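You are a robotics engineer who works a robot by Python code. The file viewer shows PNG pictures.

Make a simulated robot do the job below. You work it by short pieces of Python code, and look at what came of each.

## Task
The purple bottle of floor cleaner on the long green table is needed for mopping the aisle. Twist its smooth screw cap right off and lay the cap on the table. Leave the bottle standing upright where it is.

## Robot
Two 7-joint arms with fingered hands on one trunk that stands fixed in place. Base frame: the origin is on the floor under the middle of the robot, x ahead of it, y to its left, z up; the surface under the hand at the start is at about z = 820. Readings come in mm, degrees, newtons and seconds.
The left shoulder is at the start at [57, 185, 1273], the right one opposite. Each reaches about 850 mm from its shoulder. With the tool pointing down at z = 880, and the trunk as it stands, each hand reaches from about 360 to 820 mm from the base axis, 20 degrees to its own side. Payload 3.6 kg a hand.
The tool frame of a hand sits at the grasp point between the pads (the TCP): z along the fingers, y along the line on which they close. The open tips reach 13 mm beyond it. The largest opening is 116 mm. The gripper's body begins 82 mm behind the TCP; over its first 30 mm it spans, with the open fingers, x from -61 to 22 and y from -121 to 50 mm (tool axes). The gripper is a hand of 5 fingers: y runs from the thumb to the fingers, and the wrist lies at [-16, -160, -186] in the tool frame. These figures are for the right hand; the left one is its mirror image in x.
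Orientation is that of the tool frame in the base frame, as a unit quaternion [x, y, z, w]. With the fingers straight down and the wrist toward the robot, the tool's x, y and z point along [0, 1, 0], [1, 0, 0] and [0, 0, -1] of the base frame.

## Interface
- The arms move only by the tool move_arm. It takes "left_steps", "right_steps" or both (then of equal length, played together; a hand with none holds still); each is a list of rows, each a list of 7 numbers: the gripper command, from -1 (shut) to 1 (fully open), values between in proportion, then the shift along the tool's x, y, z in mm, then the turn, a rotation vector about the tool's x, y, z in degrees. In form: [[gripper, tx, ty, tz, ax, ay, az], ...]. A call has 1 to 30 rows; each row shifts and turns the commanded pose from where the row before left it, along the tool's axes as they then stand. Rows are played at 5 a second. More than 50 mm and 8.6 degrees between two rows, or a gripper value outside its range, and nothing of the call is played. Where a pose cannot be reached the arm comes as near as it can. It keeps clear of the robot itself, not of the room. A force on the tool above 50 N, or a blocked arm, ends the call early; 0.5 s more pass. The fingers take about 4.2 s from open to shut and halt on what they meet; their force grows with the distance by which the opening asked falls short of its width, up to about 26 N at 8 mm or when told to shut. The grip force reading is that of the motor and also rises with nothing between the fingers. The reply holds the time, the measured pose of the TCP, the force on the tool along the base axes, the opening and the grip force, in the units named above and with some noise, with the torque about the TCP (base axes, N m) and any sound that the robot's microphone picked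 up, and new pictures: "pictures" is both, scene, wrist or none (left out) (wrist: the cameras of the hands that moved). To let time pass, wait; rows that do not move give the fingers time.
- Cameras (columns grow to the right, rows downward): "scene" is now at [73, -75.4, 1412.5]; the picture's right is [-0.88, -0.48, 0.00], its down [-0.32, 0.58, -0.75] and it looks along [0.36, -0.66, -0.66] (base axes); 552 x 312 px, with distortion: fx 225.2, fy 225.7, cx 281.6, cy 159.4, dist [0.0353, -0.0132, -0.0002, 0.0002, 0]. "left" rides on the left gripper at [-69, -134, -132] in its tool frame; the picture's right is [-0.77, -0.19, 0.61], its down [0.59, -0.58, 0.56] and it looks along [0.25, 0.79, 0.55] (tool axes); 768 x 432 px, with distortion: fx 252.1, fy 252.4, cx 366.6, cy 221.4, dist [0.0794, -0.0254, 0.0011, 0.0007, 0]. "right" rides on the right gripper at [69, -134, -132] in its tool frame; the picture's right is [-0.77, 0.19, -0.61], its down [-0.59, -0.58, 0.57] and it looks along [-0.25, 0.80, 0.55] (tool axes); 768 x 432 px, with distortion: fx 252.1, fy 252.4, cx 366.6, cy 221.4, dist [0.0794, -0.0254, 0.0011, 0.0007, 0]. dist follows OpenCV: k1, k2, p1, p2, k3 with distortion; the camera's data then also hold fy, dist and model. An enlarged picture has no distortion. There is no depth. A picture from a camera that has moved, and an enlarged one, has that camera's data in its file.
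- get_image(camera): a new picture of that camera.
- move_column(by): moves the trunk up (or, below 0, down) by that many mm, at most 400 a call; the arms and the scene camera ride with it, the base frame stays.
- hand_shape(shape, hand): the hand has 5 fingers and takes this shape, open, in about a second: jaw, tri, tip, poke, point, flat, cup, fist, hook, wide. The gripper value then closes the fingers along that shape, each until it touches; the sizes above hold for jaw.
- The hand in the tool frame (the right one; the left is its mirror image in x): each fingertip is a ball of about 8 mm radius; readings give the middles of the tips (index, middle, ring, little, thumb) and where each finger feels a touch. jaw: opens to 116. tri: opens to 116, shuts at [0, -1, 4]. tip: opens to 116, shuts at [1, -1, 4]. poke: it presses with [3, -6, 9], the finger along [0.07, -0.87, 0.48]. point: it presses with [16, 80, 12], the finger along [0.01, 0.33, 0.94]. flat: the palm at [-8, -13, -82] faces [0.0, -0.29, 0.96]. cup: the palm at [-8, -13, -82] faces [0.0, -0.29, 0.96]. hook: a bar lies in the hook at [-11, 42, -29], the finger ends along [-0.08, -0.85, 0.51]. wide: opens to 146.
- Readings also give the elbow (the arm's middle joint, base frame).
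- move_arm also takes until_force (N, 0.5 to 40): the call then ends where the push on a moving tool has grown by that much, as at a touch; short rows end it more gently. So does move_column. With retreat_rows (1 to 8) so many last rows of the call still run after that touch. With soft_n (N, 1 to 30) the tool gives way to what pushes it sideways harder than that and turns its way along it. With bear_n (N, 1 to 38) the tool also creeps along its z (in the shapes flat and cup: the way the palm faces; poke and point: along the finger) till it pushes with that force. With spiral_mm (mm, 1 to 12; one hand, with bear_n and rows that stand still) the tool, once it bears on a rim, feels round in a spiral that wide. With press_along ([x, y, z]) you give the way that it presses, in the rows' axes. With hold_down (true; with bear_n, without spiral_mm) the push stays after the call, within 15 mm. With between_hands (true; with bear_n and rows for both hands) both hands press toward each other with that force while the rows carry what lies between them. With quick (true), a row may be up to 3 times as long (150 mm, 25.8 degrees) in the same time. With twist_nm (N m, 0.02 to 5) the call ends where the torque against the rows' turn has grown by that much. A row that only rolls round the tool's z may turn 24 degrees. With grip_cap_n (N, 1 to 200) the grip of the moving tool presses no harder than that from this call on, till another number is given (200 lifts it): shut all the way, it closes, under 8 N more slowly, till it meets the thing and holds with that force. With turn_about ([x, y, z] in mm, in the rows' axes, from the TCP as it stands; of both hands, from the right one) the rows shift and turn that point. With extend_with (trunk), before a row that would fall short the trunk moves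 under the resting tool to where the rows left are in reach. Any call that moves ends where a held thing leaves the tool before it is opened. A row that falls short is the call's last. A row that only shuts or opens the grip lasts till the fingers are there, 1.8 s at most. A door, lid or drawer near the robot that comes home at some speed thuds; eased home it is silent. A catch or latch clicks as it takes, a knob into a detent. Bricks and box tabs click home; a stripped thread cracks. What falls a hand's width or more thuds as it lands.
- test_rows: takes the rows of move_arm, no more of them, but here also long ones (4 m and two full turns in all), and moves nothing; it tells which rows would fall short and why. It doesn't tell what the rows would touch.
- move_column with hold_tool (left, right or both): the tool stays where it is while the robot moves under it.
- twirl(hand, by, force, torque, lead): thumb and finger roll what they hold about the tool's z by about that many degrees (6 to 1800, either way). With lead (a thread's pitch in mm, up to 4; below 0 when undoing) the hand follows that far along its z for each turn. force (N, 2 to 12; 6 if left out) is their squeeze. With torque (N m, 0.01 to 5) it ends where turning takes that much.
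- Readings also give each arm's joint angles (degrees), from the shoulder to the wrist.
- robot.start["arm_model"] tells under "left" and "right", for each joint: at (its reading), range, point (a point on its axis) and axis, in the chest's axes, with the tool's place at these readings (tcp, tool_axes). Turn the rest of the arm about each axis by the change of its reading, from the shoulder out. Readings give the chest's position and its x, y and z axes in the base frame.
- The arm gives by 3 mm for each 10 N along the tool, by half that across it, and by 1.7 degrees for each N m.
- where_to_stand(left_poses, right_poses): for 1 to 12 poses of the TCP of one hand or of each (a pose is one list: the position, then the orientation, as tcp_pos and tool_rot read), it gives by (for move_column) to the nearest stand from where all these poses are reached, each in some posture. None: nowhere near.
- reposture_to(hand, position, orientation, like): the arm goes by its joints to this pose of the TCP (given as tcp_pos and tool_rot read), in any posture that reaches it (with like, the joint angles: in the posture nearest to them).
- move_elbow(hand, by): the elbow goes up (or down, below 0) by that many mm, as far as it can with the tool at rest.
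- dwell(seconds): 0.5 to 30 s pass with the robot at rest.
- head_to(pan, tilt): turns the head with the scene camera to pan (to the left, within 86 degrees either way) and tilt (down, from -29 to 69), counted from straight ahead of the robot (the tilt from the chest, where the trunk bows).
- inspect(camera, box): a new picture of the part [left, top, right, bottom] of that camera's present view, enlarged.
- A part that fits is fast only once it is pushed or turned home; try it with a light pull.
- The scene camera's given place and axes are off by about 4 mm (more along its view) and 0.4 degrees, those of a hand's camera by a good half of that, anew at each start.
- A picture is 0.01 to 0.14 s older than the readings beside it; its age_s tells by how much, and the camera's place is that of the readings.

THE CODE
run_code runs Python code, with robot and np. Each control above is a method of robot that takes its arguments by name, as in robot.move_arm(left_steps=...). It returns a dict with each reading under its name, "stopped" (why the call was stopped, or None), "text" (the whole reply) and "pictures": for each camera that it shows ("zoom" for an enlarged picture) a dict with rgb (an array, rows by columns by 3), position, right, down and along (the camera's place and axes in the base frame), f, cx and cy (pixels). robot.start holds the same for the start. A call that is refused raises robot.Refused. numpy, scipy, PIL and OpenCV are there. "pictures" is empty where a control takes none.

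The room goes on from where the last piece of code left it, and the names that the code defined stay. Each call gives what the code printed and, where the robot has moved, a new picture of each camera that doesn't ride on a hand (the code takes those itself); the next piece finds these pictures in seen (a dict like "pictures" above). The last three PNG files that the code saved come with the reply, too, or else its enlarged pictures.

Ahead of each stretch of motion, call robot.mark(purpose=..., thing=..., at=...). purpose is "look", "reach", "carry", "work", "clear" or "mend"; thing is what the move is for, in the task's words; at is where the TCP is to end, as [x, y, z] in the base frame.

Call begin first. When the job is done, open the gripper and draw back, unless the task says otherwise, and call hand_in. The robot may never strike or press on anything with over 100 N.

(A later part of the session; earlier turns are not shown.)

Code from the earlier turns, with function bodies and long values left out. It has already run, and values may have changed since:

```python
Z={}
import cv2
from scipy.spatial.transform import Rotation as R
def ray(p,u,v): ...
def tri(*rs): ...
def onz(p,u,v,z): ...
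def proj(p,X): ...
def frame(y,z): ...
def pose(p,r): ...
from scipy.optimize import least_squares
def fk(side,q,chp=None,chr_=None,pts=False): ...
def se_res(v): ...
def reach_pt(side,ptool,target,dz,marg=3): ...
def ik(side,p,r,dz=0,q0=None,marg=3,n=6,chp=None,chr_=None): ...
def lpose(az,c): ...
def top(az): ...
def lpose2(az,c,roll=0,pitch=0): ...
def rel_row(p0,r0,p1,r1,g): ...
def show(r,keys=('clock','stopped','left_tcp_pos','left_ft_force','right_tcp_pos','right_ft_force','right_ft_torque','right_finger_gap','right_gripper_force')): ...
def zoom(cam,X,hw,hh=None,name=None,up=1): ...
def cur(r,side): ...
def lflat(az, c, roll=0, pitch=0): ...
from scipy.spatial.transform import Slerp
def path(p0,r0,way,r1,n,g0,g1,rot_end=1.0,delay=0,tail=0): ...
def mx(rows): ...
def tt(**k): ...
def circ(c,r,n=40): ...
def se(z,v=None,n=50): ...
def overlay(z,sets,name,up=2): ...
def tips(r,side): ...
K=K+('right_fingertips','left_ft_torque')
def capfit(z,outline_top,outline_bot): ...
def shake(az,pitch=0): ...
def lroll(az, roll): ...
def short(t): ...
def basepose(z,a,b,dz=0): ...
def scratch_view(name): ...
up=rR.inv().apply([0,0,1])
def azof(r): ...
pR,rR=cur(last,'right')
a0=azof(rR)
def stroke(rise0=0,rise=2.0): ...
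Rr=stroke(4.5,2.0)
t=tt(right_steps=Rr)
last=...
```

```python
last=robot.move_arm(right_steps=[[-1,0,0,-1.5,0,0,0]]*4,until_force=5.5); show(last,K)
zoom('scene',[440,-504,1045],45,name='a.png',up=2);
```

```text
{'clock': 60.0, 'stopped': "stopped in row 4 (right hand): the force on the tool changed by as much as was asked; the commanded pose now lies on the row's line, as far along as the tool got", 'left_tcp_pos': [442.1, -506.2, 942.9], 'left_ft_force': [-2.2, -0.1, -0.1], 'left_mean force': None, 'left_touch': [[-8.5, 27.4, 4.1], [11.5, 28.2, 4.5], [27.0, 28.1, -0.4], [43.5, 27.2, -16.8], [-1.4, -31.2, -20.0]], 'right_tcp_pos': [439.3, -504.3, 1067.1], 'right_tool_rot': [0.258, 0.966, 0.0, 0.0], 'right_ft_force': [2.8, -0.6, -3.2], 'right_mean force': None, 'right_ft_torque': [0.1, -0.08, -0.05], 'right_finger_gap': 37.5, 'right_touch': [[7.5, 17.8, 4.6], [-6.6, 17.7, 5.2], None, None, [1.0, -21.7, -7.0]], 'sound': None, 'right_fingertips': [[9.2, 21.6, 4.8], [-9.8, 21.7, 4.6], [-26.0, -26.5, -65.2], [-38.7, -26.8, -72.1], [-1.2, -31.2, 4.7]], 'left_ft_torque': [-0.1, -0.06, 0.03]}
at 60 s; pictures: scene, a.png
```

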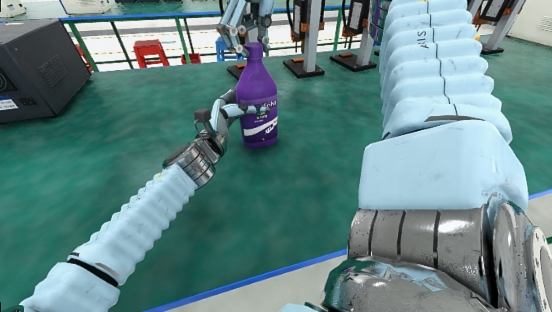

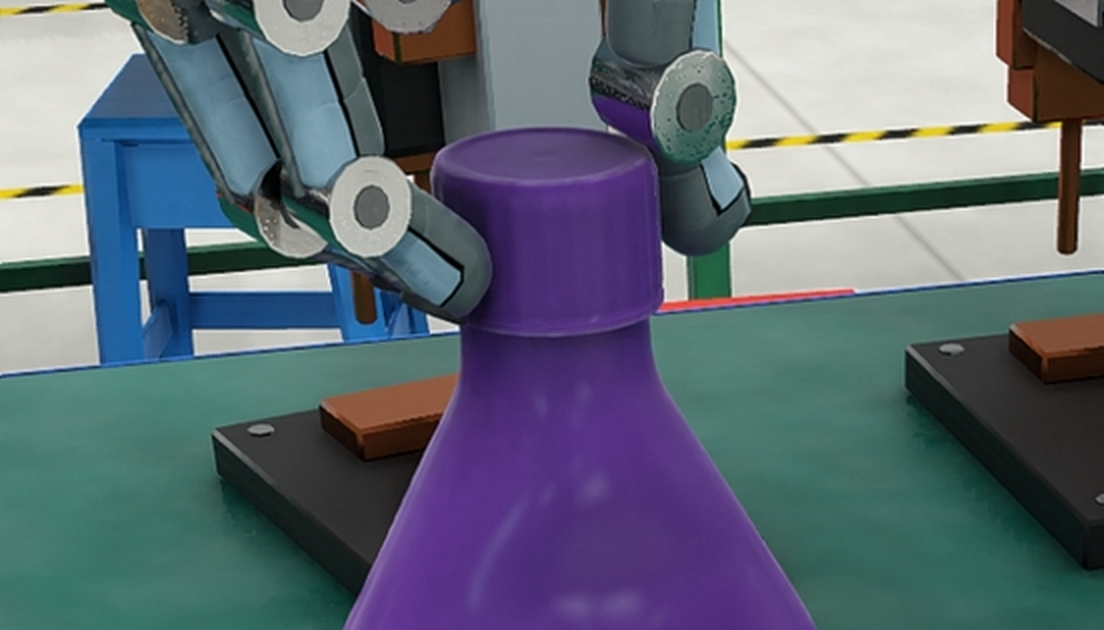

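```python
Rr=stroke(-1.0,4.0); Rr[1][1]-=0.8; Rr[1][2]+=0.5
t=tt(right_steps=Rr);print(t)
if t==['every row is in reach']:
    last=robot.move_arm(right_steps=Rr); show(last,K+('right_gripper_force','left_gripper_force')); print(last['text'].split('\n')[-2:])
    zoom('scene',[440,-504,1045],45,name='a.png',up=2); Z['u4']=scratch_view('c.png')
```

```text
['every row is in reach']
{'clock': 67.0, 'stopped': None, 'left_tcp_pos': [439.9, -507.7, 943.6], 'left_ft_force': [-0.3, -1.1, 0.0], 'left_mean force': None, 'left_touch': [[-9.8, 28.4, 5.2], [10.7, 28.0, 5.2], [28.3, 28.5, -0.4], [43.4, 26.5, -16.4], [-3.2, -30.1, -18.8]], 'right_tcp_pos': [440.7, -505.4, 1070.6], 'right_tool_rot': [0.256, 0.967, -0.002, -0.001], 'right_ft_force': [0.8, 0.9, 0.0], 'right_mean force': None, 'right_ft_torque': [0.03, -0.01, -0.01], 'right_finger_gap': 38.2, 'right_touch': [[7.7, 15.6, 5.6], [-7.6, 16.4, 3.7], None, None, [2.0, -21.0, -8.0]], 'sound': None, 'right_fingertips': [[8.6, 20.7, 4.7], [-9.4, 21.8, 3.7], [-26.0, -26.5, -65.2], [-38.7, -26.8, -72.1], [-0.6, -31.3, 5.6]], 'left_ft_torque': [-0.1, -0.03, 0.03], 'right_gripper_force': 14.9, 'left_gripper_force': 25.9}
['chest axes: [[0.9744, 0.0002, -0.2247], [0.0, 1.0, 0.0009], [0.2247, -0.0009, 0.9744]]', 'head pan, tilt: [-61.5, 41.3]']
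at 67 s; pictures: scene, a.png, c.png
```

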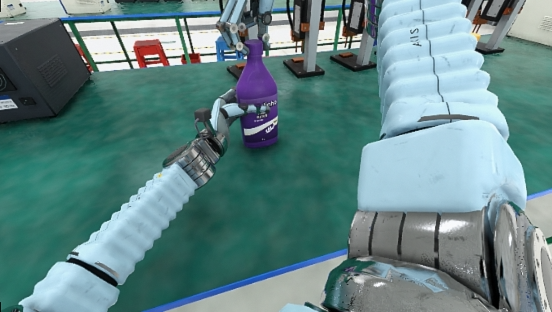

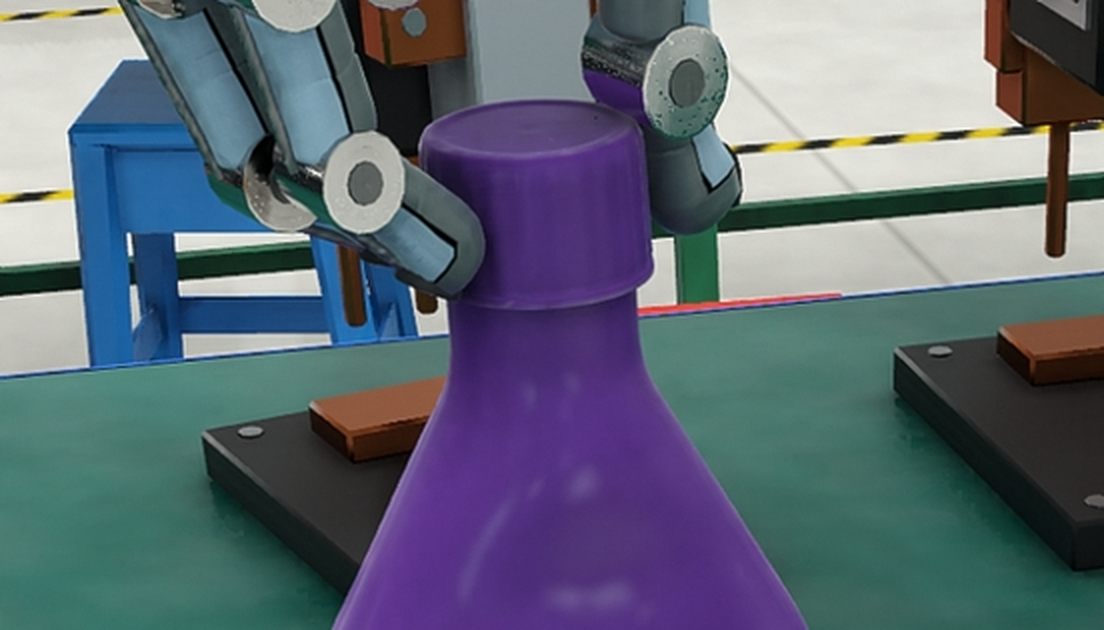

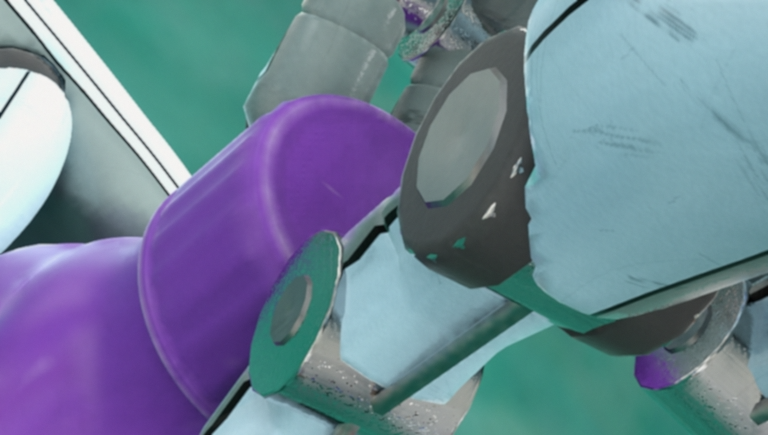

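```python
Rr=[[-1,0,0,-4,0,0,0]]*3+[[-1,0,0,-5,0,0,1.5]]*4
t=tt(right_steps=Rr);print(t)
if t==['every row is in reach']:
    robot.mark(purpose='carry',thing='screw cap (to the table)',at=[240,-570,838])
    last=robot.move_arm(right_steps=Rr,until_force=7); show(last,K)
    Z['off']=zoom('scene',[440,-504,1065],50,name='a.png',up=2); Z['offL']=zoom('left',[440,-504,1075],90,name='b.png'); Z['offR']=zoom('right',[440,-504,1075],90,name='c.png')
```

```text
['every row is in reach']
{'clock': 69.0, 'stopped': None, 'left_tcp_pos': [441.9, -506.2, 943.6], 'left_ft_force': [-0.9, 0.5, 0.5], 'left_mean force': None, 'left_touch': [[-8.7, 28.9, 4.8], [11.3, 27.2, 5.0], [26.4, 28.4, -0.4], [43.7, 27.6, -15.5], [-1.9, -31.6, -19.2]], 'right_tcp_pos': [441.6, -505.1, 1102.4], 'right_tool_rot': [0.307, 0.952, -0.001, -0.002], 'right_ft_force': [0.3, 0.6, -0.1], 'right_mean force': None, 'right_ft_torque': [0.02, -0.02, -0.01], 'right_finger_gap': 38.6, 'right_touch': [[8.1, 16.2, 5.3], [-8.0, 16.9, 4.4], None, None, [2.1, -20.7, -8.3]], 'sound': None, 'right_fingertips': [[8.6, 20.7, 4.7], [-9.4, 21.8, 3.7], [-26.0, -26.5, -65.2], [-38.7, -26.8, -72.1], [-0.6, -31.3, 5.6]], 'left_ft_torque': [-0.06, -0.01, 0.02]}
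at 69 s; pictures: scene, a.png, b.png, c.png
```

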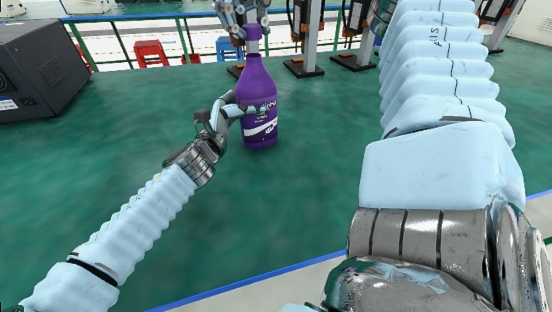

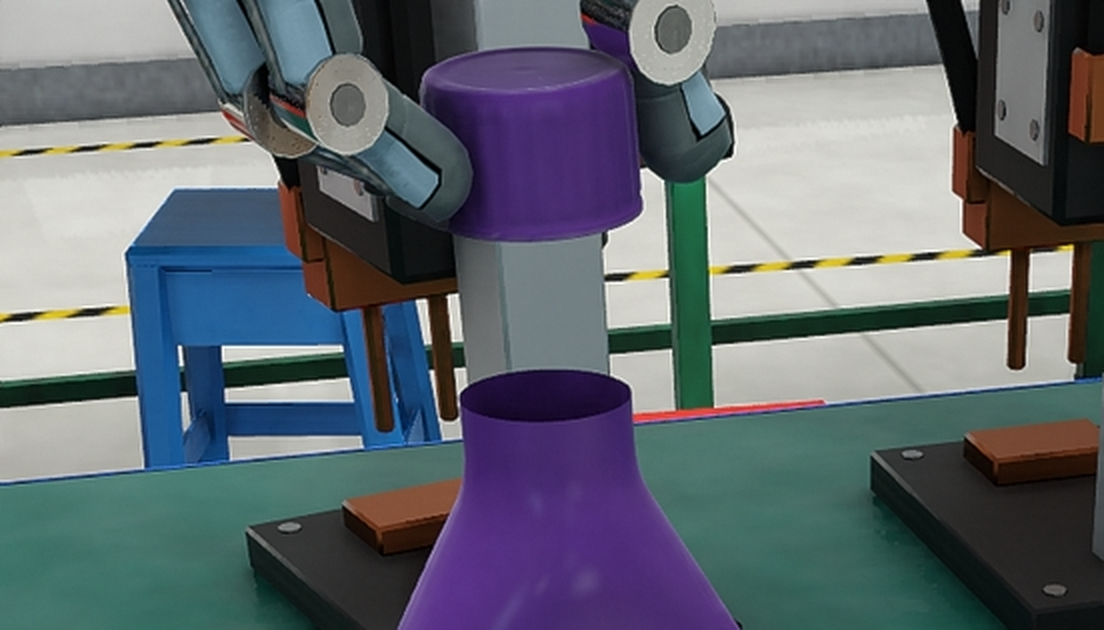

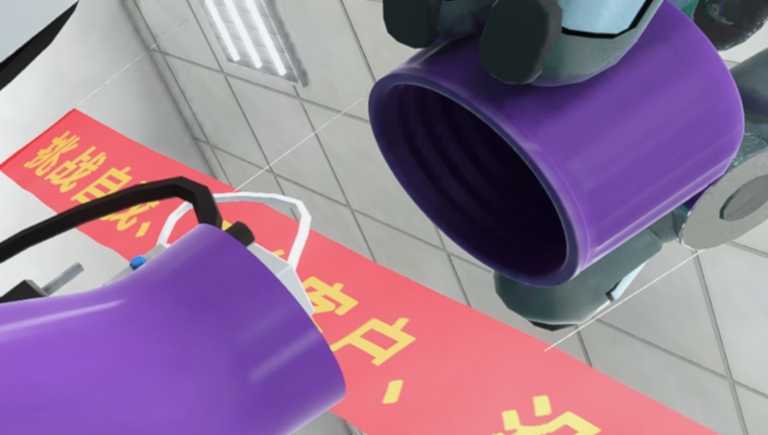

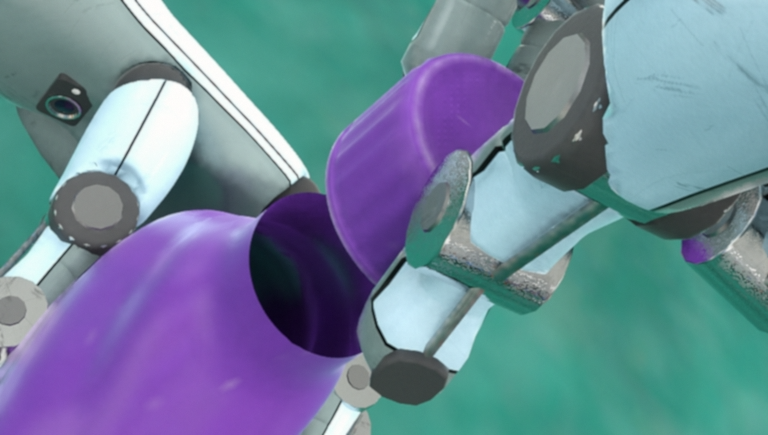

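```python
NK,e=tri(ray(Z['off'],546/2,395/2),ray(Z['offR'],322,275)); print('neck',NK,e)
pR,rR=cur(last,'right')
Rr,Rp=path(pR,rR,[[370,-530,1092],[285,-558,1010],[245,-569,910],[240,-570,848]],top(0),16,-1,-1,rot_end=0.7)
t=tt(right_steps=Rr+[[-1,0,0,16,0,0,0]]);print(t,mx(Rr))
print([p.round().tolist() for p,r in Rp])
chp=np.array(last['chest position']);chr_=np.array(last['chest axes']).T
e,q=ik('right',Rp[-1][0],Rp[-1][1],q0=[-30,85,70,100,90,-70,0],n=1,chp=chp,chr_=chr_);print(e,q,fk('right',q,chp,chr_,True)[2].round())
if t==['every row is in reach']:
    last=robot.move_arm(right_steps=Rr); show(last,K+('right_elbow',))
    if not last['stopped']:
        last=robot.move_arm(right_steps=[[-1,0,0,k,0,0,0] for k in (4,3,2,2,2,2,2,2)],until_force=2.5); show(last,K)
    zoom('scene',[240,-570,840],50,name='a.png',up=2); zoom('right',[240,-570,835],90,name='c.png')
```

```text
neck [ 441.75429015 -503.82166601 1050.62723821] [np.float64(1.2190973205361613), np.float64(1.219097320536201)]
['every row is in reach'] (np.float64(29.9), np.float64(6.0))
[[428.0, -510.0, 1102.0], [412.0, -516.0, 1101.0], [392.0, -522.0, 1098.0], [371.0, -529.0, 1093.0], [350.0, -537.0, 1082.0], [330.0, -544.0, 1066.0], [310.0, -550.0, 1045.0], [293.0, -556.0, 1022.0], [277.0, -560.0, 997.0], [264.0, -564.0, 972.0], [254.0, -567.0, 946.0], [247.0, -568.0, 922.0], [243.0, -569.0, 900.0], [241.0, -570.0, 879.0], [241.0, -570.0, 862.0], [240.0, -570.0, 848.0]]
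0.0 [-38.  42.  74. 109.  98. -74. -34.] [[  86. -124. 1044.]
 [  75. -191. 1050.]
 [  12. -249. 1011.]
 [-118. -405.  927.]
 [ -64. -480.  956.]
 [  79. -587. 1035.]
 [ 120. -588.  999.]]
{'clock': 73.2, 'stopped': None, 'left_tcp_pos': [441.9, -506.2, 943.6], 'left_ft_force': [0.4, 1.5, -0.8], 'left_mean force': None, 'left_touch': [[-9.8, 28.4, 4.7], [11.2, 28.1, 5.1], [27.3, 27.6, -0.8], [44.2, 28.0, -16.2], [-2.2, -31.2, -18.9]], 'right_tcp_pos': [240.9, -568.5, 848.2], 'right_tool_rot': [0.708, 0.707, -0.001, -0.001], 'right_ft_force': [-0.1, -0.1, -0.6], 'right_mean force': None, 'right_ft_torque': [0.01, 0.02, 0.03], 'right_finger_gap': 38.2, 'right_touch': [[8.2, 16.1, 4.7], [-8.2, 15.5, 4.6], None, None, [2.4, -21.0, -8.2]], 'sound': None, 'right_fingertips': [[8.6, 20.7, 4.7], [-8.8, 20.3, 4.3], [-26.2, -25.5, -65.1], [-38.7, -26.8, -72.1], [-0.6, -31.3, 5.6]], 'left_ft_torque': [-0.03, 0.05, -0.01], 'right_elbow': [-80.0, -403.4, 875.2]}
{'clock': 75.0, 'stopped': "stopped in row 7 (right hand): the force on the tool changed by as much as was asked; the commanded pose now lies on the row's line, as far along as the tool got", 'left_tcp_pos': [441.9, -506.1, 943.7], 'left_ft_force': [-0.8, 0.0, 0.4], 'left_mean force': None, 'left_touch': [[-8.8, 28.4, 5.5], [11.5, 28.5, 5.1], [26.7, 27.3, -0.7], [44.2, 27.2, -15.7], [-1.5, -31.2, -19.1]], 'right_tcp_pos': [239.3, -569.6, 836.7], 'right_tool_rot': [0.708, 0.707, -0.001, -0.001], 'right_ft_force': [-0.1, -0.3, -0.4], 'right_mean force': None, 'right_ft_torque': [0.0, 0.0, 0.01], 'right_finger_gap': 37.9, 'right_touch': [[7.5, 16.0, 5.5], [-7.2, 15.6, 5.4], None, None, [1.6, -20.1, -7.4]], 'sound': None, 'right_fingertips': [[8.6, 20.7, 4.7], [-8.8, 20.3, 4.3], [-26.2, -25.5, -65.1], [-38.7, -26.8, -72.1], [0.5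, -33.0, 5.0]], 'left_ft_torque': [-0.09, 0.04, 0.0]}
at 75 s; pictures: scene, a.png, c.png
```

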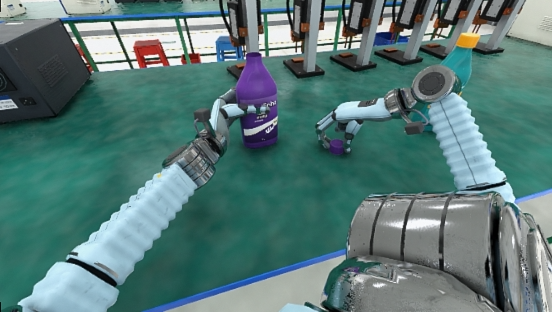

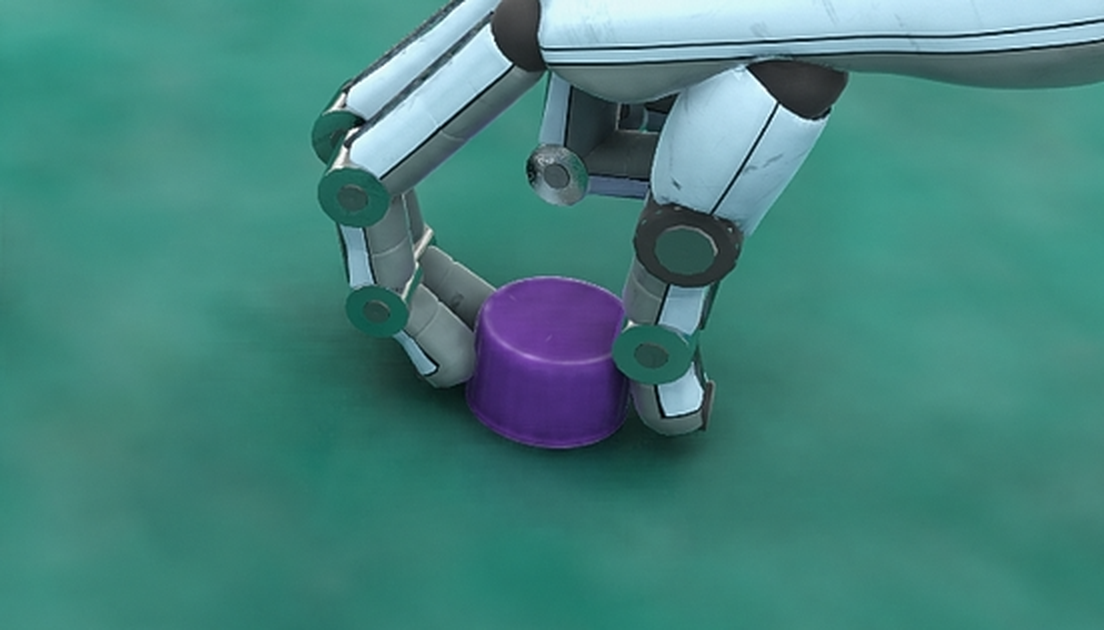

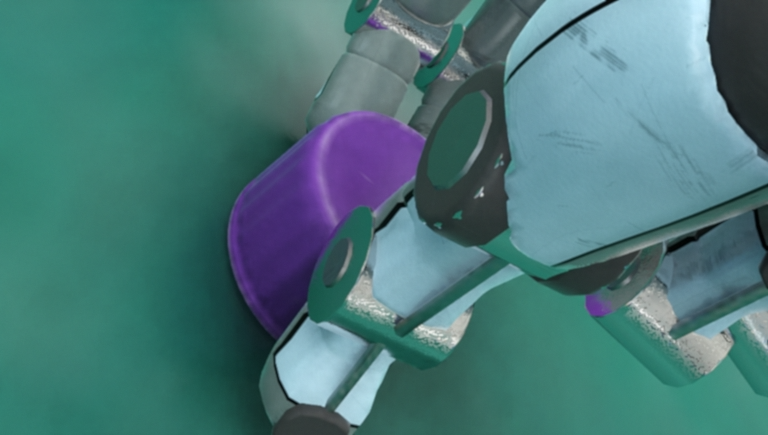

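```python
print(last['right_elbow'])
pR,rR=cur(last,'right')
robot.mark(purpose='clear',thing='screw cap',at=[240,-570,880])
last=robot.move_arm(right_steps=[[-0.05,0,0,0,0,0,0]]); show(last,('stopped','right_finger_gap','right_touch'))
NG=np.array([442.,-504.8,1049.5])
Rr,Rp=path(pR,rR,[[241,-569,885],[275,-558,1000],[350,-534,1083],[425,-510,1090],[441,-505,1072],NG],top(-20),17,0.05,0.12,rot_end=0.8)
print([p.round().tolist() for p,r in Rp])
t=tt(right_steps=Rr);print(t,mx(Rr))
if t==['every row is in reach'] and not last['stopped']:
    robot.mark(purpose='reach',thing='purple bottle (neck)',at=NG.tolist())
    last=robot.move_arm(right_steps=Rr); show(last,K)
    z1=zoom('scene',[440,-504,1045],45,name='a.png',up=2); z2=zoom('right',[441,-504,1045],80)
    overlay(z2,[(circ(np.r_[last['right_tcp_pos'][:2],1050.6],16),(255,255,0))],'c.png',1.3)
```

```text
[-83.6, -397.3, 872.2]
{'stopped': None, 'right_finger_gap': 57.0, 'right_touch': None}
[[239.0, -570.0, 851.0], [240.0, -569.0, 869.0], [241.0, -569.0, 890.0], [245.0, -568.0, 913.0], [251.0, -566.0, 939.0], [260.0, -563.0, 965.0], [271.0, -559.0, 992.0], [285.0, -555.0, 1018.0], [302.0, -549.0, 1042.0], [323.0, -543.0, 1064.0], [346.0, -535.0, 1081.0], [372.0, -527.0, 1093.0], [398.0, -519.0, 1097.0], [420.0, -512.0, 1093.0], [437.0, -506.0, 1080.0], [443.0, -505.0, 1064.0], [442.0, -505.0, 1050.0]]
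['every row is in reach'] (np.float64(30.2), np.float64(1.8))
{'clock': 80.2, 'stopped': None, 'left_tcp_pos': [442.0, -505.8, 943.4], 'left_ft_force': [-0.1, 0.9, -0.4], 'left_mean force': None, 'left_touch': [[-9.2, 28.4, 5.0], [9.7, 27.9, 4.8], [28.3, 28.3, 0.3], [44.1, 26.9, -14.8], [-2.5, -29.8, -18.4]], 'right_tcp_pos': [441.5, -508.9, 1050.6], 'right_tool_rot': [0.82, 0.572, -0.002, 0.002], 'right_ft_force': [0.0, 0.3, 0.0], 'right_mean force': None, 'right_ft_torque': [0.02, 0.02, 0.01], 'right_finger_gap': 64.9, 'right_touch': None, 'sound': None, 'right_fingertips': [[9.5, 40.7, 4.8], [-9.3, 40.1, 4.1], [-26.4, -26.8, -50.3], [-36.6, -29.5, -59.8], [-0.9, -41.0, 4.6]], 'left_ft_torque': [-0.08, -0.05, -0.01]}
at 80 s; pictures: scene, a.png, c.png
```

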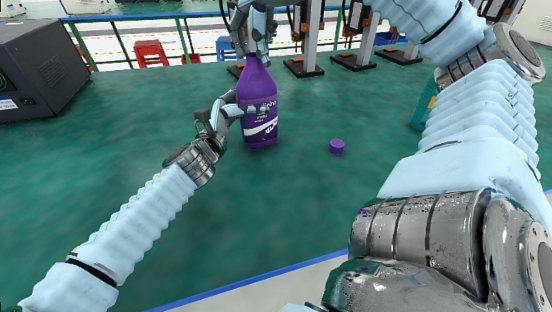

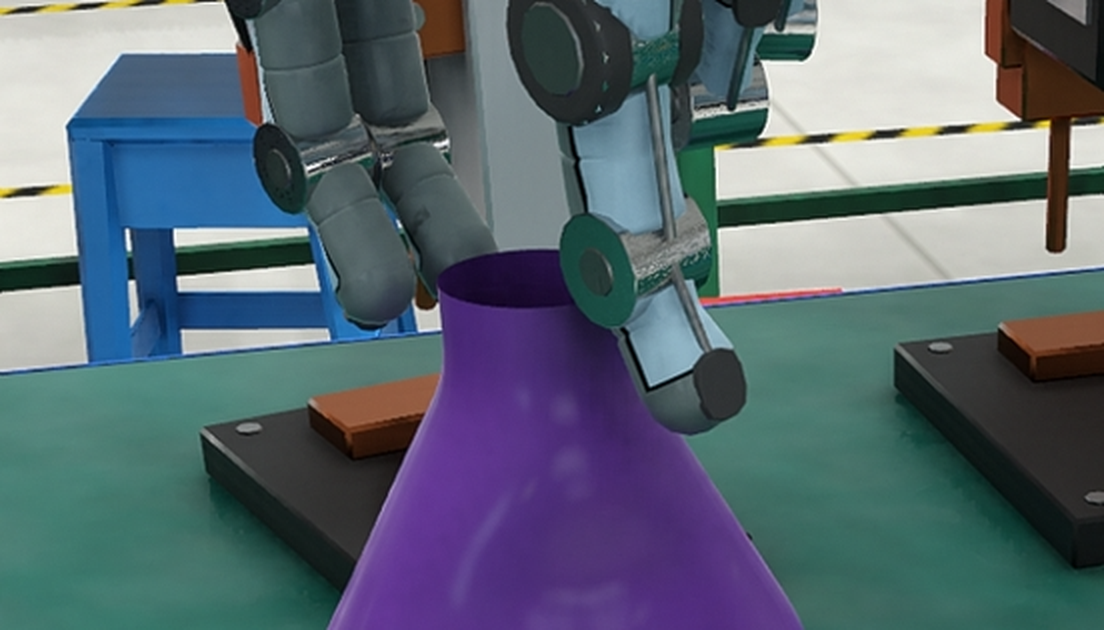

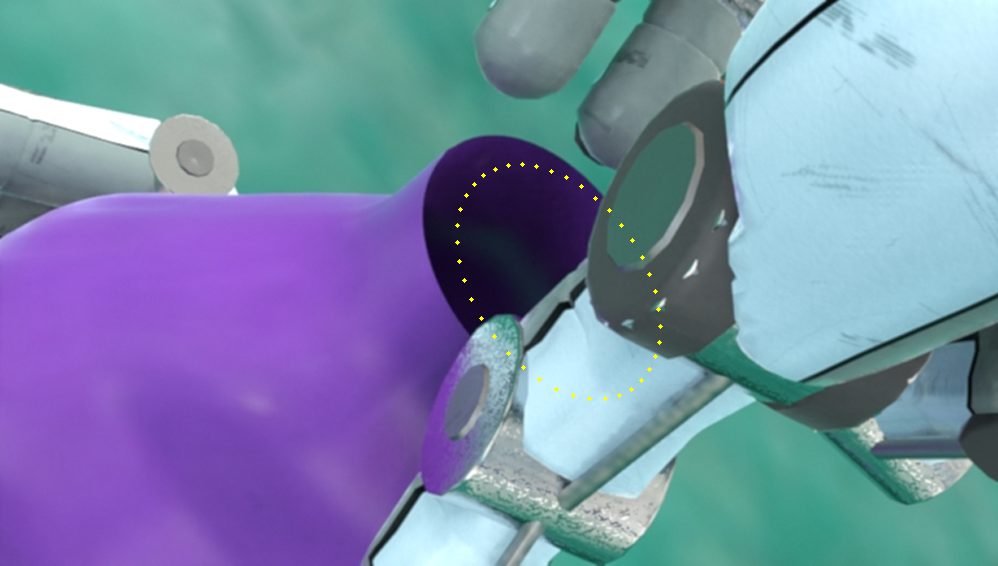

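```python
pts=[(495,136),(445,152),(423,215),(440,285),(470,328),(560,160),(598,195)]
Xs=np.array([onz(z2,u/1.3,v/1.3,1050.6) for u,v in pts])
o=least_squares(lambda v:np.linalg.norm(Xs[:,:2]-v,axis=1)-16.2,[441,-504]);print(o.x,o.fun.round(1))
pR,rR=cur(last,'right')
tg=np.r_[(o.x+NK[:2])/2,1049.5]+rR.apply([0,1,0]); d=rR.inv().apply(tg-pR);print(tg,d)
last=robot.move_arm(right_steps=[[0,*(d*.6),0,0,0],[-0.15,*(d*.4),0,0,0],[-1,0,0,0,0,0,0],[-1,0,0,0,0,0,0]],grip_cap_n=200); show(last,K+('right_gripper_force',))
zoom('scene',[440,-504,1045],45,name='a.png',up=2); zoom('left',[440,-504,1050],90,name='b.png'); zoom('right',[441,-504,1045],80,name='c.png');
```

```text
[ 444.21517493 -504.33310255] [-0.1 -0.2 -0.   0.7  1.   0.6  1.1]
[ 443.92320344 -504.42274118 1049.5009924 ] [5.04469724 0.72676299 1.07164565]
{'clock': 82.7, 'stopped': None, 'left_tcp_pos': [441.2, -505.4, 944.1], 'left_ft_force': [2.4, 0.9, -0.9], 'left_mean force': [2.93, -0.32, -0.15], 'left_touch': [[-7.6, 30.2, 4.5], [9.9, 28.5, 4.8], [27.0, 28.4, -0.3], [43.6, 26.6, -15.3], [-2.8, -30.2, -15.4]], 'right_tcp_pos': [444.9, -502.5, 1048.2], 'right_tool_rot': [0.82, 0.573, 0.003, 0.01], 'right_ft_force': [-0.2, -1.1, -0.5], 'right_mean force': [-0.95, -0.2, -0.16], 'right_ft_torque': [-0.3, -0.61, 0.05], 'right_finger_gap': 27.4, 'right_touch': [[7.8, 17.6, 5.4], [-7.8, 21.5, 6.7], None, None, [3.3, -10.0, -15.6]], 'sound': None, 'right_fingertips': [[9.9, 22.2, 4.5], [-8.4, 24.9, 3.8], [-26.0, -24.6, -65.4], [-37.5, -26.9, -72.5], [0.6, -20.3, 4.0]], 'left_ft_torque': [0.22, 0.18, -0.12], 'right_gripper_force': 26.3}
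at 83 s; pictures: scene, a.png, b.png, c.png
```

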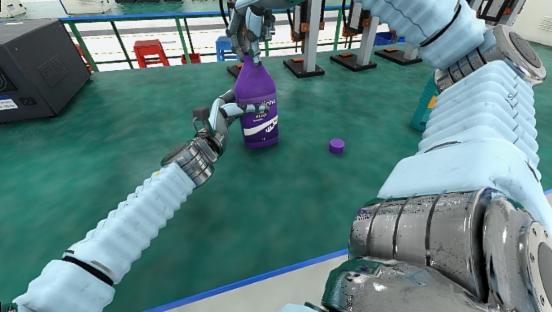

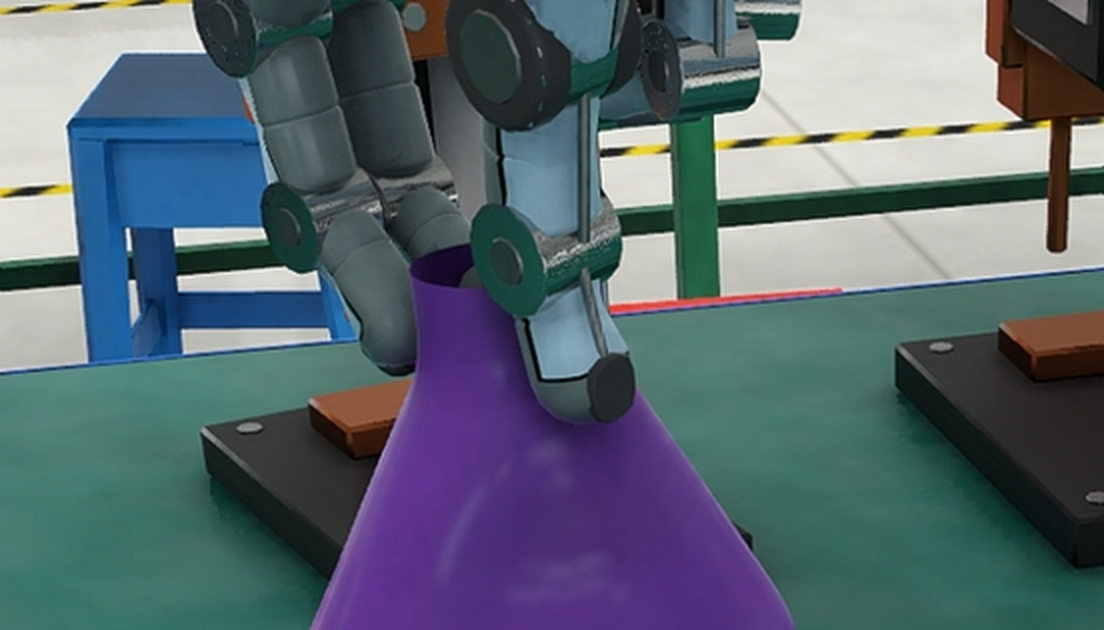

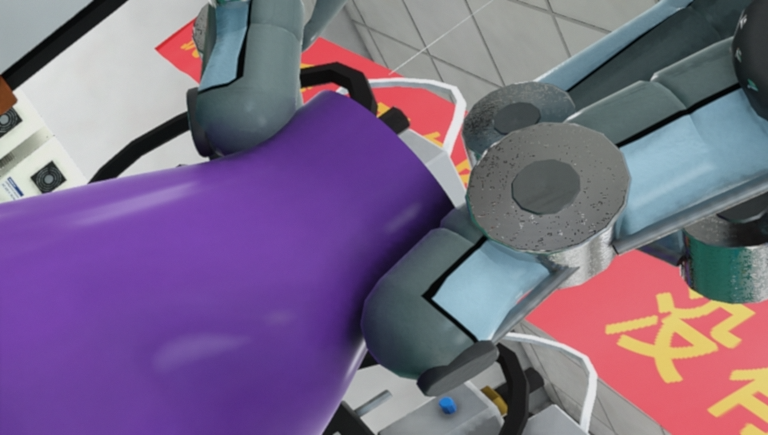

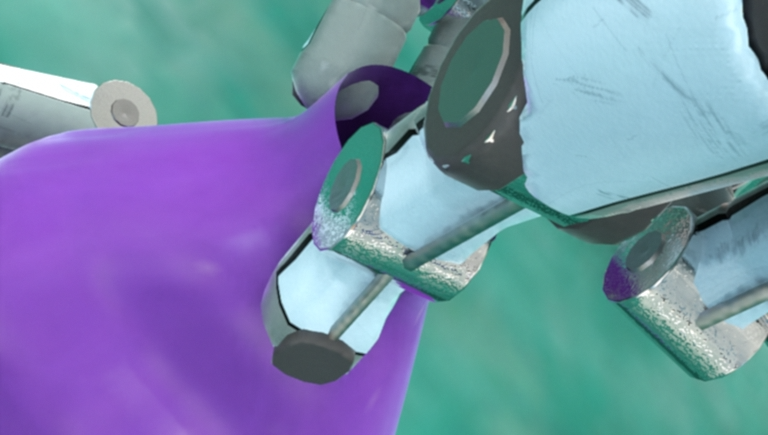

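```python
Z['n1']=zoom('scene',[440,-507,950],120,name='a.png',up=2)
print(basepose(Z['g2'],(491,520),(574,505)))
def shiftest(za,zb,X,h=22):
    # image shift (mm at the bottle) of the patch round X between two enlarged pictures
    ua=proj(za,X)[0];ub=proj(zb,X)[0]
    A=cv2.getRectSubPix(za['rgb'],(2*h,2*h),tuple(map(float,ua)));B_=cv2.getRectSubPix(zb['rgb'],(2*h+30,2*h+30),tuple(map(float,ub)))
    A=cv2.resize(A,None,fx=4,fy=4,interpolation=cv2.INTER_CUBIC);B_=cv2.resize(B_,None,fx=4,fy=4,interpolation=cv2.INTER_CUBIC)
    m=cv2.matchTemplate(B_,A,cv2.TM_CCOEFF_NORMED);_,s_,_,loc=cv2.minMaxLoc(m)
    dep=(np.array(X)-zb['position'])@zb['along'];return ((np.array(loc)/4-15)*dep/zb['f']).round(1),round(s_,2)
for X in ([418,-482,850],[418,-482,915],[412,-532,1000]): print(X,shiftest(Z['g2'],Z['n1'],X,14))
```

```text
(array([ 442.2, -502.7]), np.float64(7.2))
[418, -482, 850] (array([0.6, 0.3]), 0.92)
[418, -482, 915] (array([-1.9, -1.6]), 0.91)
[412, -532, 1000] (array([-1.8,  0.8]), 0.98)
at 83 s; pictures: a.png
```

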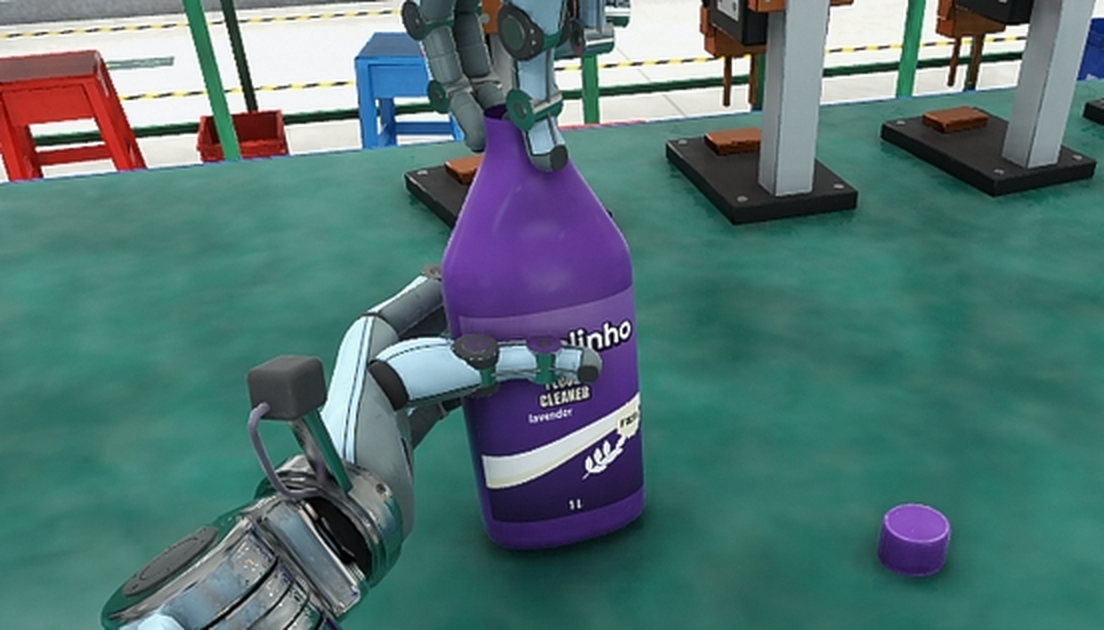

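```python
pR,rR=cur(last,'right')
ax=np.array([-0.42,-0.91,0]); r2=R.from_rotvec(ax*np.radians(8))*rR
Rr,Rp=path(pR,rR,[pR+[-4.5,0.5,0]],r2,4,-1,-1)
t=tt(right_steps=Rr);print(t)
last=robot.move_arm(right_steps=Rr,grip_cap_n=21); show(last,K+('right_gripper_force',))
Z['n2']=zoom('scene',[440,-507,950],120,name='a.png',up=2); zoom('scene',[440,-504,1045],45,name='b.png',up=2)
for X in ([418,-482,850],[418,-482,915],[412,-532,1000]): print(X,shiftest(Z['g2'],Z['n2'],X,14))
```

```text
['every row is in reach']
{'clock': 83.9, 'stopped': None, 'left_tcp_pos': [438.2, -507.1, 943.1], 'left_ft_force': [-1.9, 2.5, -0.2], 'left_mean force': None, 'left_touch': [[-8.1, 28.9, 4.8], [10.7, 29.0, 4.8], [28.1, 28.6, 0.1], [43.3, 28.3, -15.8], [-2.5, -30.6, -14.9]], 'right_tcp_pos': [439.6, -500.4, 1047.0], 'right_tool_rot': [0.817, 0.572, 0.035, 0.061], 'right_ft_force': [2.0, -1.8, -0.7], 'right_mean force': None, 'right_ft_torque': [-0.02, -0.12, 0.09], 'right_finger_gap': 27.5, 'right_touch': [[6.9, 16.6, 4.9], [-9.7, 19.8, 3.6], None, None, [1.7, -9.1, -16.0]], 'sound': None, 'right_fingertips': [[9.0, 21.8, 4.6], [-9.6, 25.0, 5.2], [-26.0, -24.6, -65.4], [-37.5, -26.9, -72.5], [-0.1, -20.0, 3.8]], 'left_ft_torque': [-0.02, -0.05, -0.09], 'right_gripper_force': 21.5}
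[418, -482, 850] (array([1.7, 0.3]), 0.96)
[418, -482, 915] (array([ 0.3, -0.3]), 0.94)
[412, -532, 1000] (array([1. , 0.3]), 0.99)
at 84 s; pictures: scene, a.png, b.png
```

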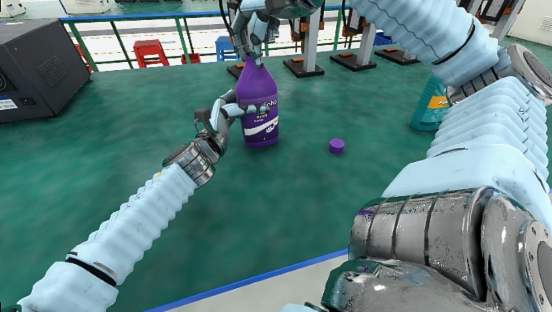

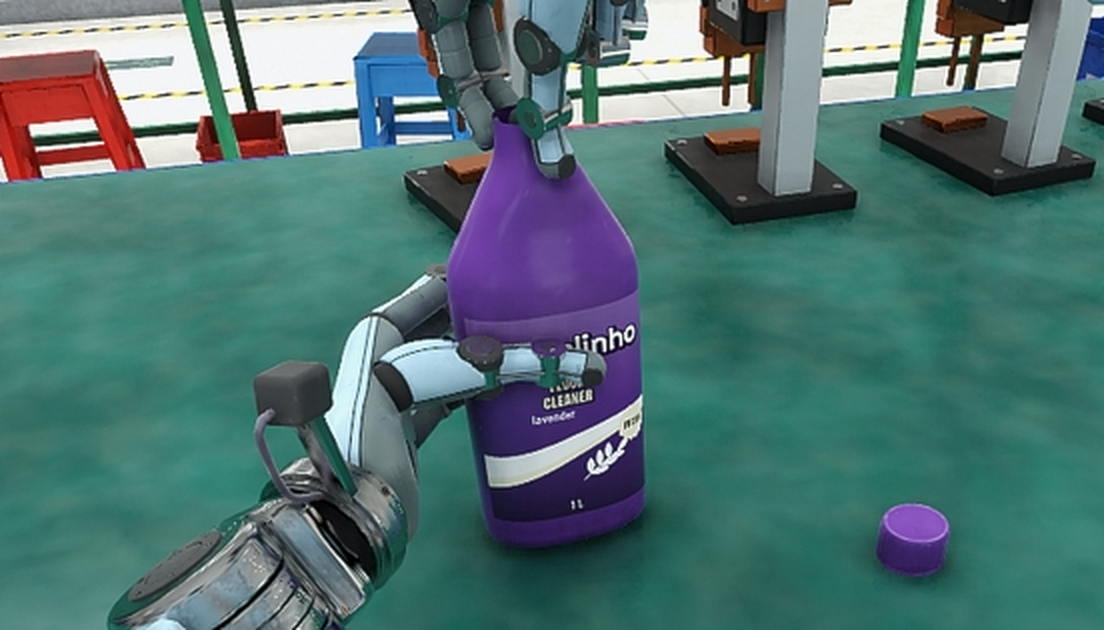

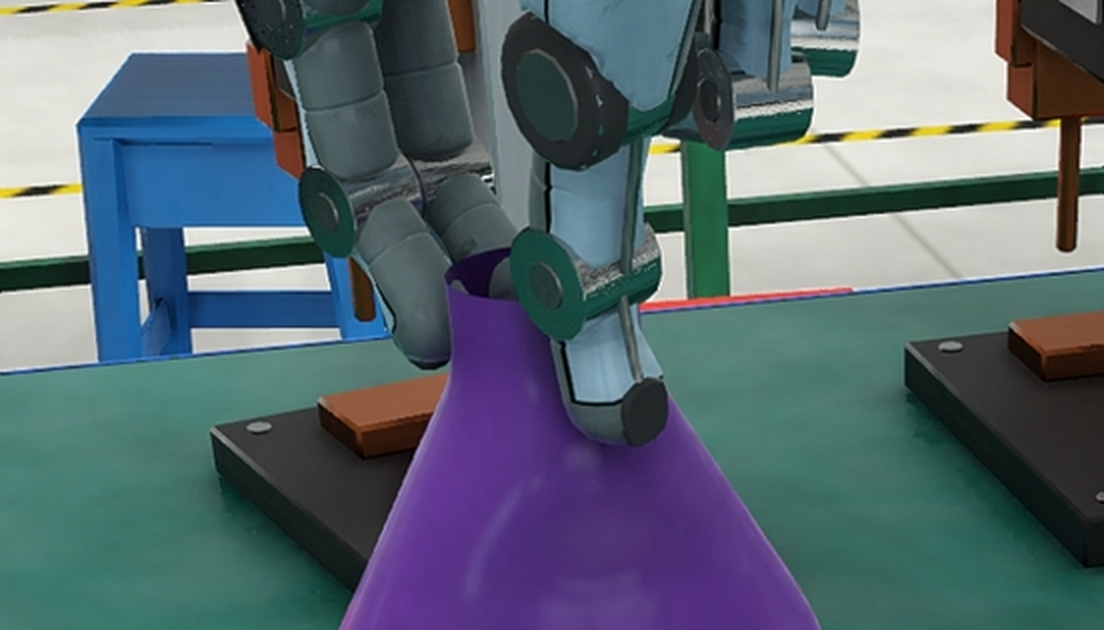

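```python
pR,rR=cur(last,'right'); up=rR.inv().apply([0,0,1]); z_on=pR[2]
robot.mark(purpose='carry',thing='purple bottle (back to where it stood)',at=[352,-633,1047])
last=robot.move_arm(left_steps=[[0.8,0,0,0,0,0,0]]); show(last,K)
last=robot.move_arm(left_steps=[[1,0,0,0,0,0,0]]*3,right_steps=[[-1,*(up*k),0,0,0] for k in (4,5,4)]); show(last,K)
Z['n3']=zoom('scene',[440,-507,950],120,name='a.png',up=2)
for X in ([418,-482,850],[418,-482,915]): print(X,shiftest(Z['n2'],Z['n3'],X,14))
```

```text
{'clock': 86.0, 'stopped': None, 'left_tcp_pos': [441.4, -507.6, 943.5], 'left_ft_force': [0.0, 0.2, 1.1], 'left_mean force': [-0.27, 0.49, 0.24], 'left_touch': None, 'right_tcp_pos': [439.6, -500.2, 1047.2], 'right_tool_rot': [0.817, 0.572, 0.036, 0.061], 'right_ft_force': [-0.5, -0.4, -0.8], 'right_mean force': [0.52, -0.61, -0.4], 'right_ft_torque': [-0.05, -0.12, -0.02], 'right_finger_gap': 27.7, 'right_touch': [[6.7, 16.8, 4.5], [-8.9, 19.1, 3.7], None, None, [3.2, -9.8, -16.4]], 'sound': None, 'right_fingertips': [[9.0, 21.8, 4.6], [-10.2, 24.1, 5.5], [-26.0, -24.6, -65.4], [-37.5, -26.9, -72.5], [1.0, -21.8, 4.0]], 'left_ft_torque': [-0.01, 0.01, 0.0]}
{'clock': 87.1, 'stopped': None, 'left_tcp_pos': [441.8, -507.8, 943.2], 'left_ft_force': [0.6, -0.6, -0.4], 'left_mean force': None, 'left_touch': None, 'right_tcp_pos': [438.6, -498.9, 1061.8], 'right_tool_rot': [0.817, 0.572, 0.035, 0.059], 'right_ft_force': [-0.8, 0.1, -9.1], 'right_mean force': None, 'right_ft_torque': [0.08, 0.05, 0.02], 'right_finger_gap': 26.7, 'right_touch': [[6.6, 17.3, 3.9], [-8.9, 19.4, 3.7], None, None, [1.7, -10.1, -14.1]], 'sound': None, 'right_fingertips': [[9.4, 20.9, 5.0], [-10.2, 24.1, 5.5], [-26.0, -24.6, -65.4], [-37.5, -26.9, -72.5], [1.3, -20.4, 3.4]], 'left_ft_torque': [-0.03, -0.02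, -0.03]}
[418, -482, 850] (array([-1.7, -9.5]), 0.93)
[418, -482, 915] (array([8. , 8.6]), 0.37)
at 87 s; pictures: scene, a.png
```

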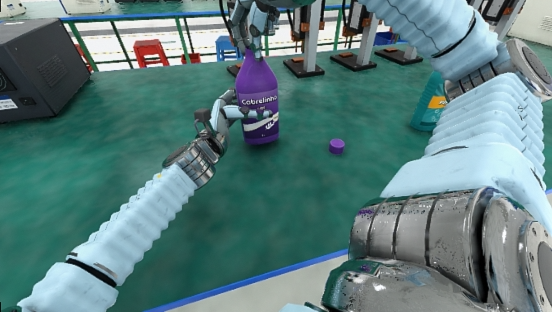

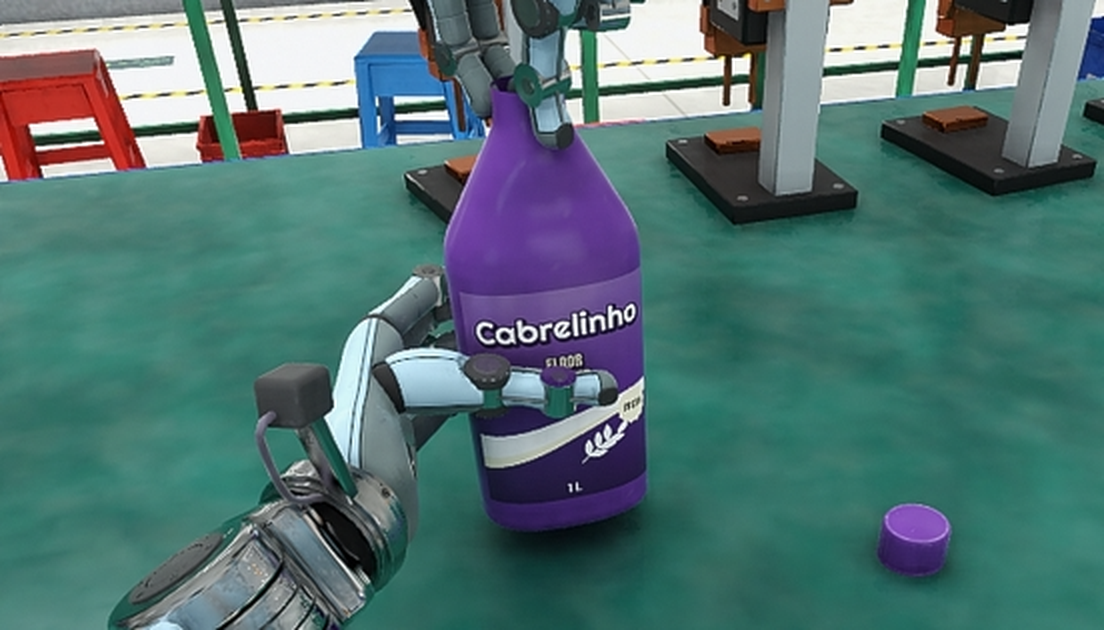

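```python
bc,ang=basepose(Z['n3'],(489,501),(574,488),14);print(bc,ang)
pR,rR=cur(last,'right');pL,rL=cur(last,'left')
rR2=R.from_rotvec(np.radians([0,0,-float(np.clip(ang,3,8))]))*rR
tgt=np.array([351.5,-633.5,z_on+3])
n=14;Rr=[];pp,rr=pR,rR;sl=Slerp([0,1],R.concatenate([rR,rR2]))
for i in range(1,n+1):
    t_=min(1,i/12);u=3*t_*t_-2*t_**3; tz=np.clip((i-9)/5,0,1);uz=3*tz*tz-2*tz**3
    p=np.r_[pR[:2]+(tgt-pR)[:2]*u,pR[2]+(tgt-pR)[2]*uz];r=sl(u);Rr.append(rel_row(pp,rr,p,r,-1));pp,rr=p,r
Lr,_=path(pL,rL,[pL+[32,42,3],[510,-360,1000]],shake(-120),n,1,1,delay=1)
t=tt(left_steps=Lr,right_steps=Rr);print(t,mx(Rr),mx(Lr))
if t==['every row is in reach']:
    last=robot.move_arm(left_steps=Lr,right_steps=Rr); show(last,K)
    if not last['stopped']:
        fz=last['right_ft_force'][2]
        if fz<-1.5:
            dn=rR2.inv().apply([0,0,-1])
            last=robot.move_arm(right_steps=[[-1,*(dn*1.8),0,0,0]]*8,until_force=float(-fz)); show(last,K)
    Z['h1']=zoom('scene',[353,-630,950],110,name='a.png',up=2); Z['h1b']=zoom('scene',[353,-636,870],50,name='b.png',up=2)
```

```text
[ 438.8 -500.5] 4.6
['every row is in reach'] (np.float64(19.9), np.float64(0.6)) (np.float64(16.8), np.float64(0.8))
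{'clock': 90.6, 'stopped': None, 'left_tcp_pos': [508.3, -359.0, 1000.1], 'left_ft_force': [-0.7, 0.3, 1.0], 'left_mean force': None, 'left_touch': None, 'right_tcp_pos': [351.6, -635.6, 1050.0], 'right_tool_rot': [0.841, 0.536, 0.032, 0.062], 'right_ft_force': [0.0, -1.0, -8.6], 'right_mean force': None, 'right_ft_torque': [0.0, -0.02, 0.01], 'right_finger_gap': 26.6, 'right_touch': [[6.6, 16.7, 4.1], [-9.0, 18.9, 4.6], None, None, [2.4, -10.2, -15.0]], 'sound': None, 'right_fingertips': [[9.4, 20.9, 5.0], [-10.2, 24.1, 5.5], [-26.0, -24.6, -65.4], [-37.5, -26.9, -72.5], [1.3, -20.4, 3.4]], 'left_ft_torque': [0.02, -0.01, 0.02]}
{'clock': 92.3, 'stopped': "stopped in row 6 (right hand): the force on the tool changed by as much as was asked; the commanded pose now lies on the row's line, as far along as the tool got", 'left_tcp_pos': [509.0, -359.1, 999.5], 'left_ft_force': [-0.2, 0.5, -0.4], 'left_mean force': None, 'left_touch': None, 'right_tcp_pos': [351.7, -636.4, 1047.6], 'right_tool_rot': [0.841, 0.537, 0.033, 0.062], 'right_ft_force': [0.0, 0.7, -5.5], 'right_mean force': None, 'right_ft_torque': [0.05, -0.02, 0.0], 'right_finger_gap': 26.8, 'right_touch': [[6.0, 16.9, 3.5], [-8.8, 18.9, 5.2], None, None, [2.1, -9.9, -15.0]], 'sound': None, 'right_fingertips': [[9.4, 20.9, 5.0], [-10.2, 24.1, 5.5], [-26.0, -24.6, -65.4], [-37.5, -26.9, -72.5], [1.3, -20.4, 3.4]], 'left_ft_torque': [0.05, 0.01, -0.02]}
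at 92 s; pictures: scene, a.png, b.png
```

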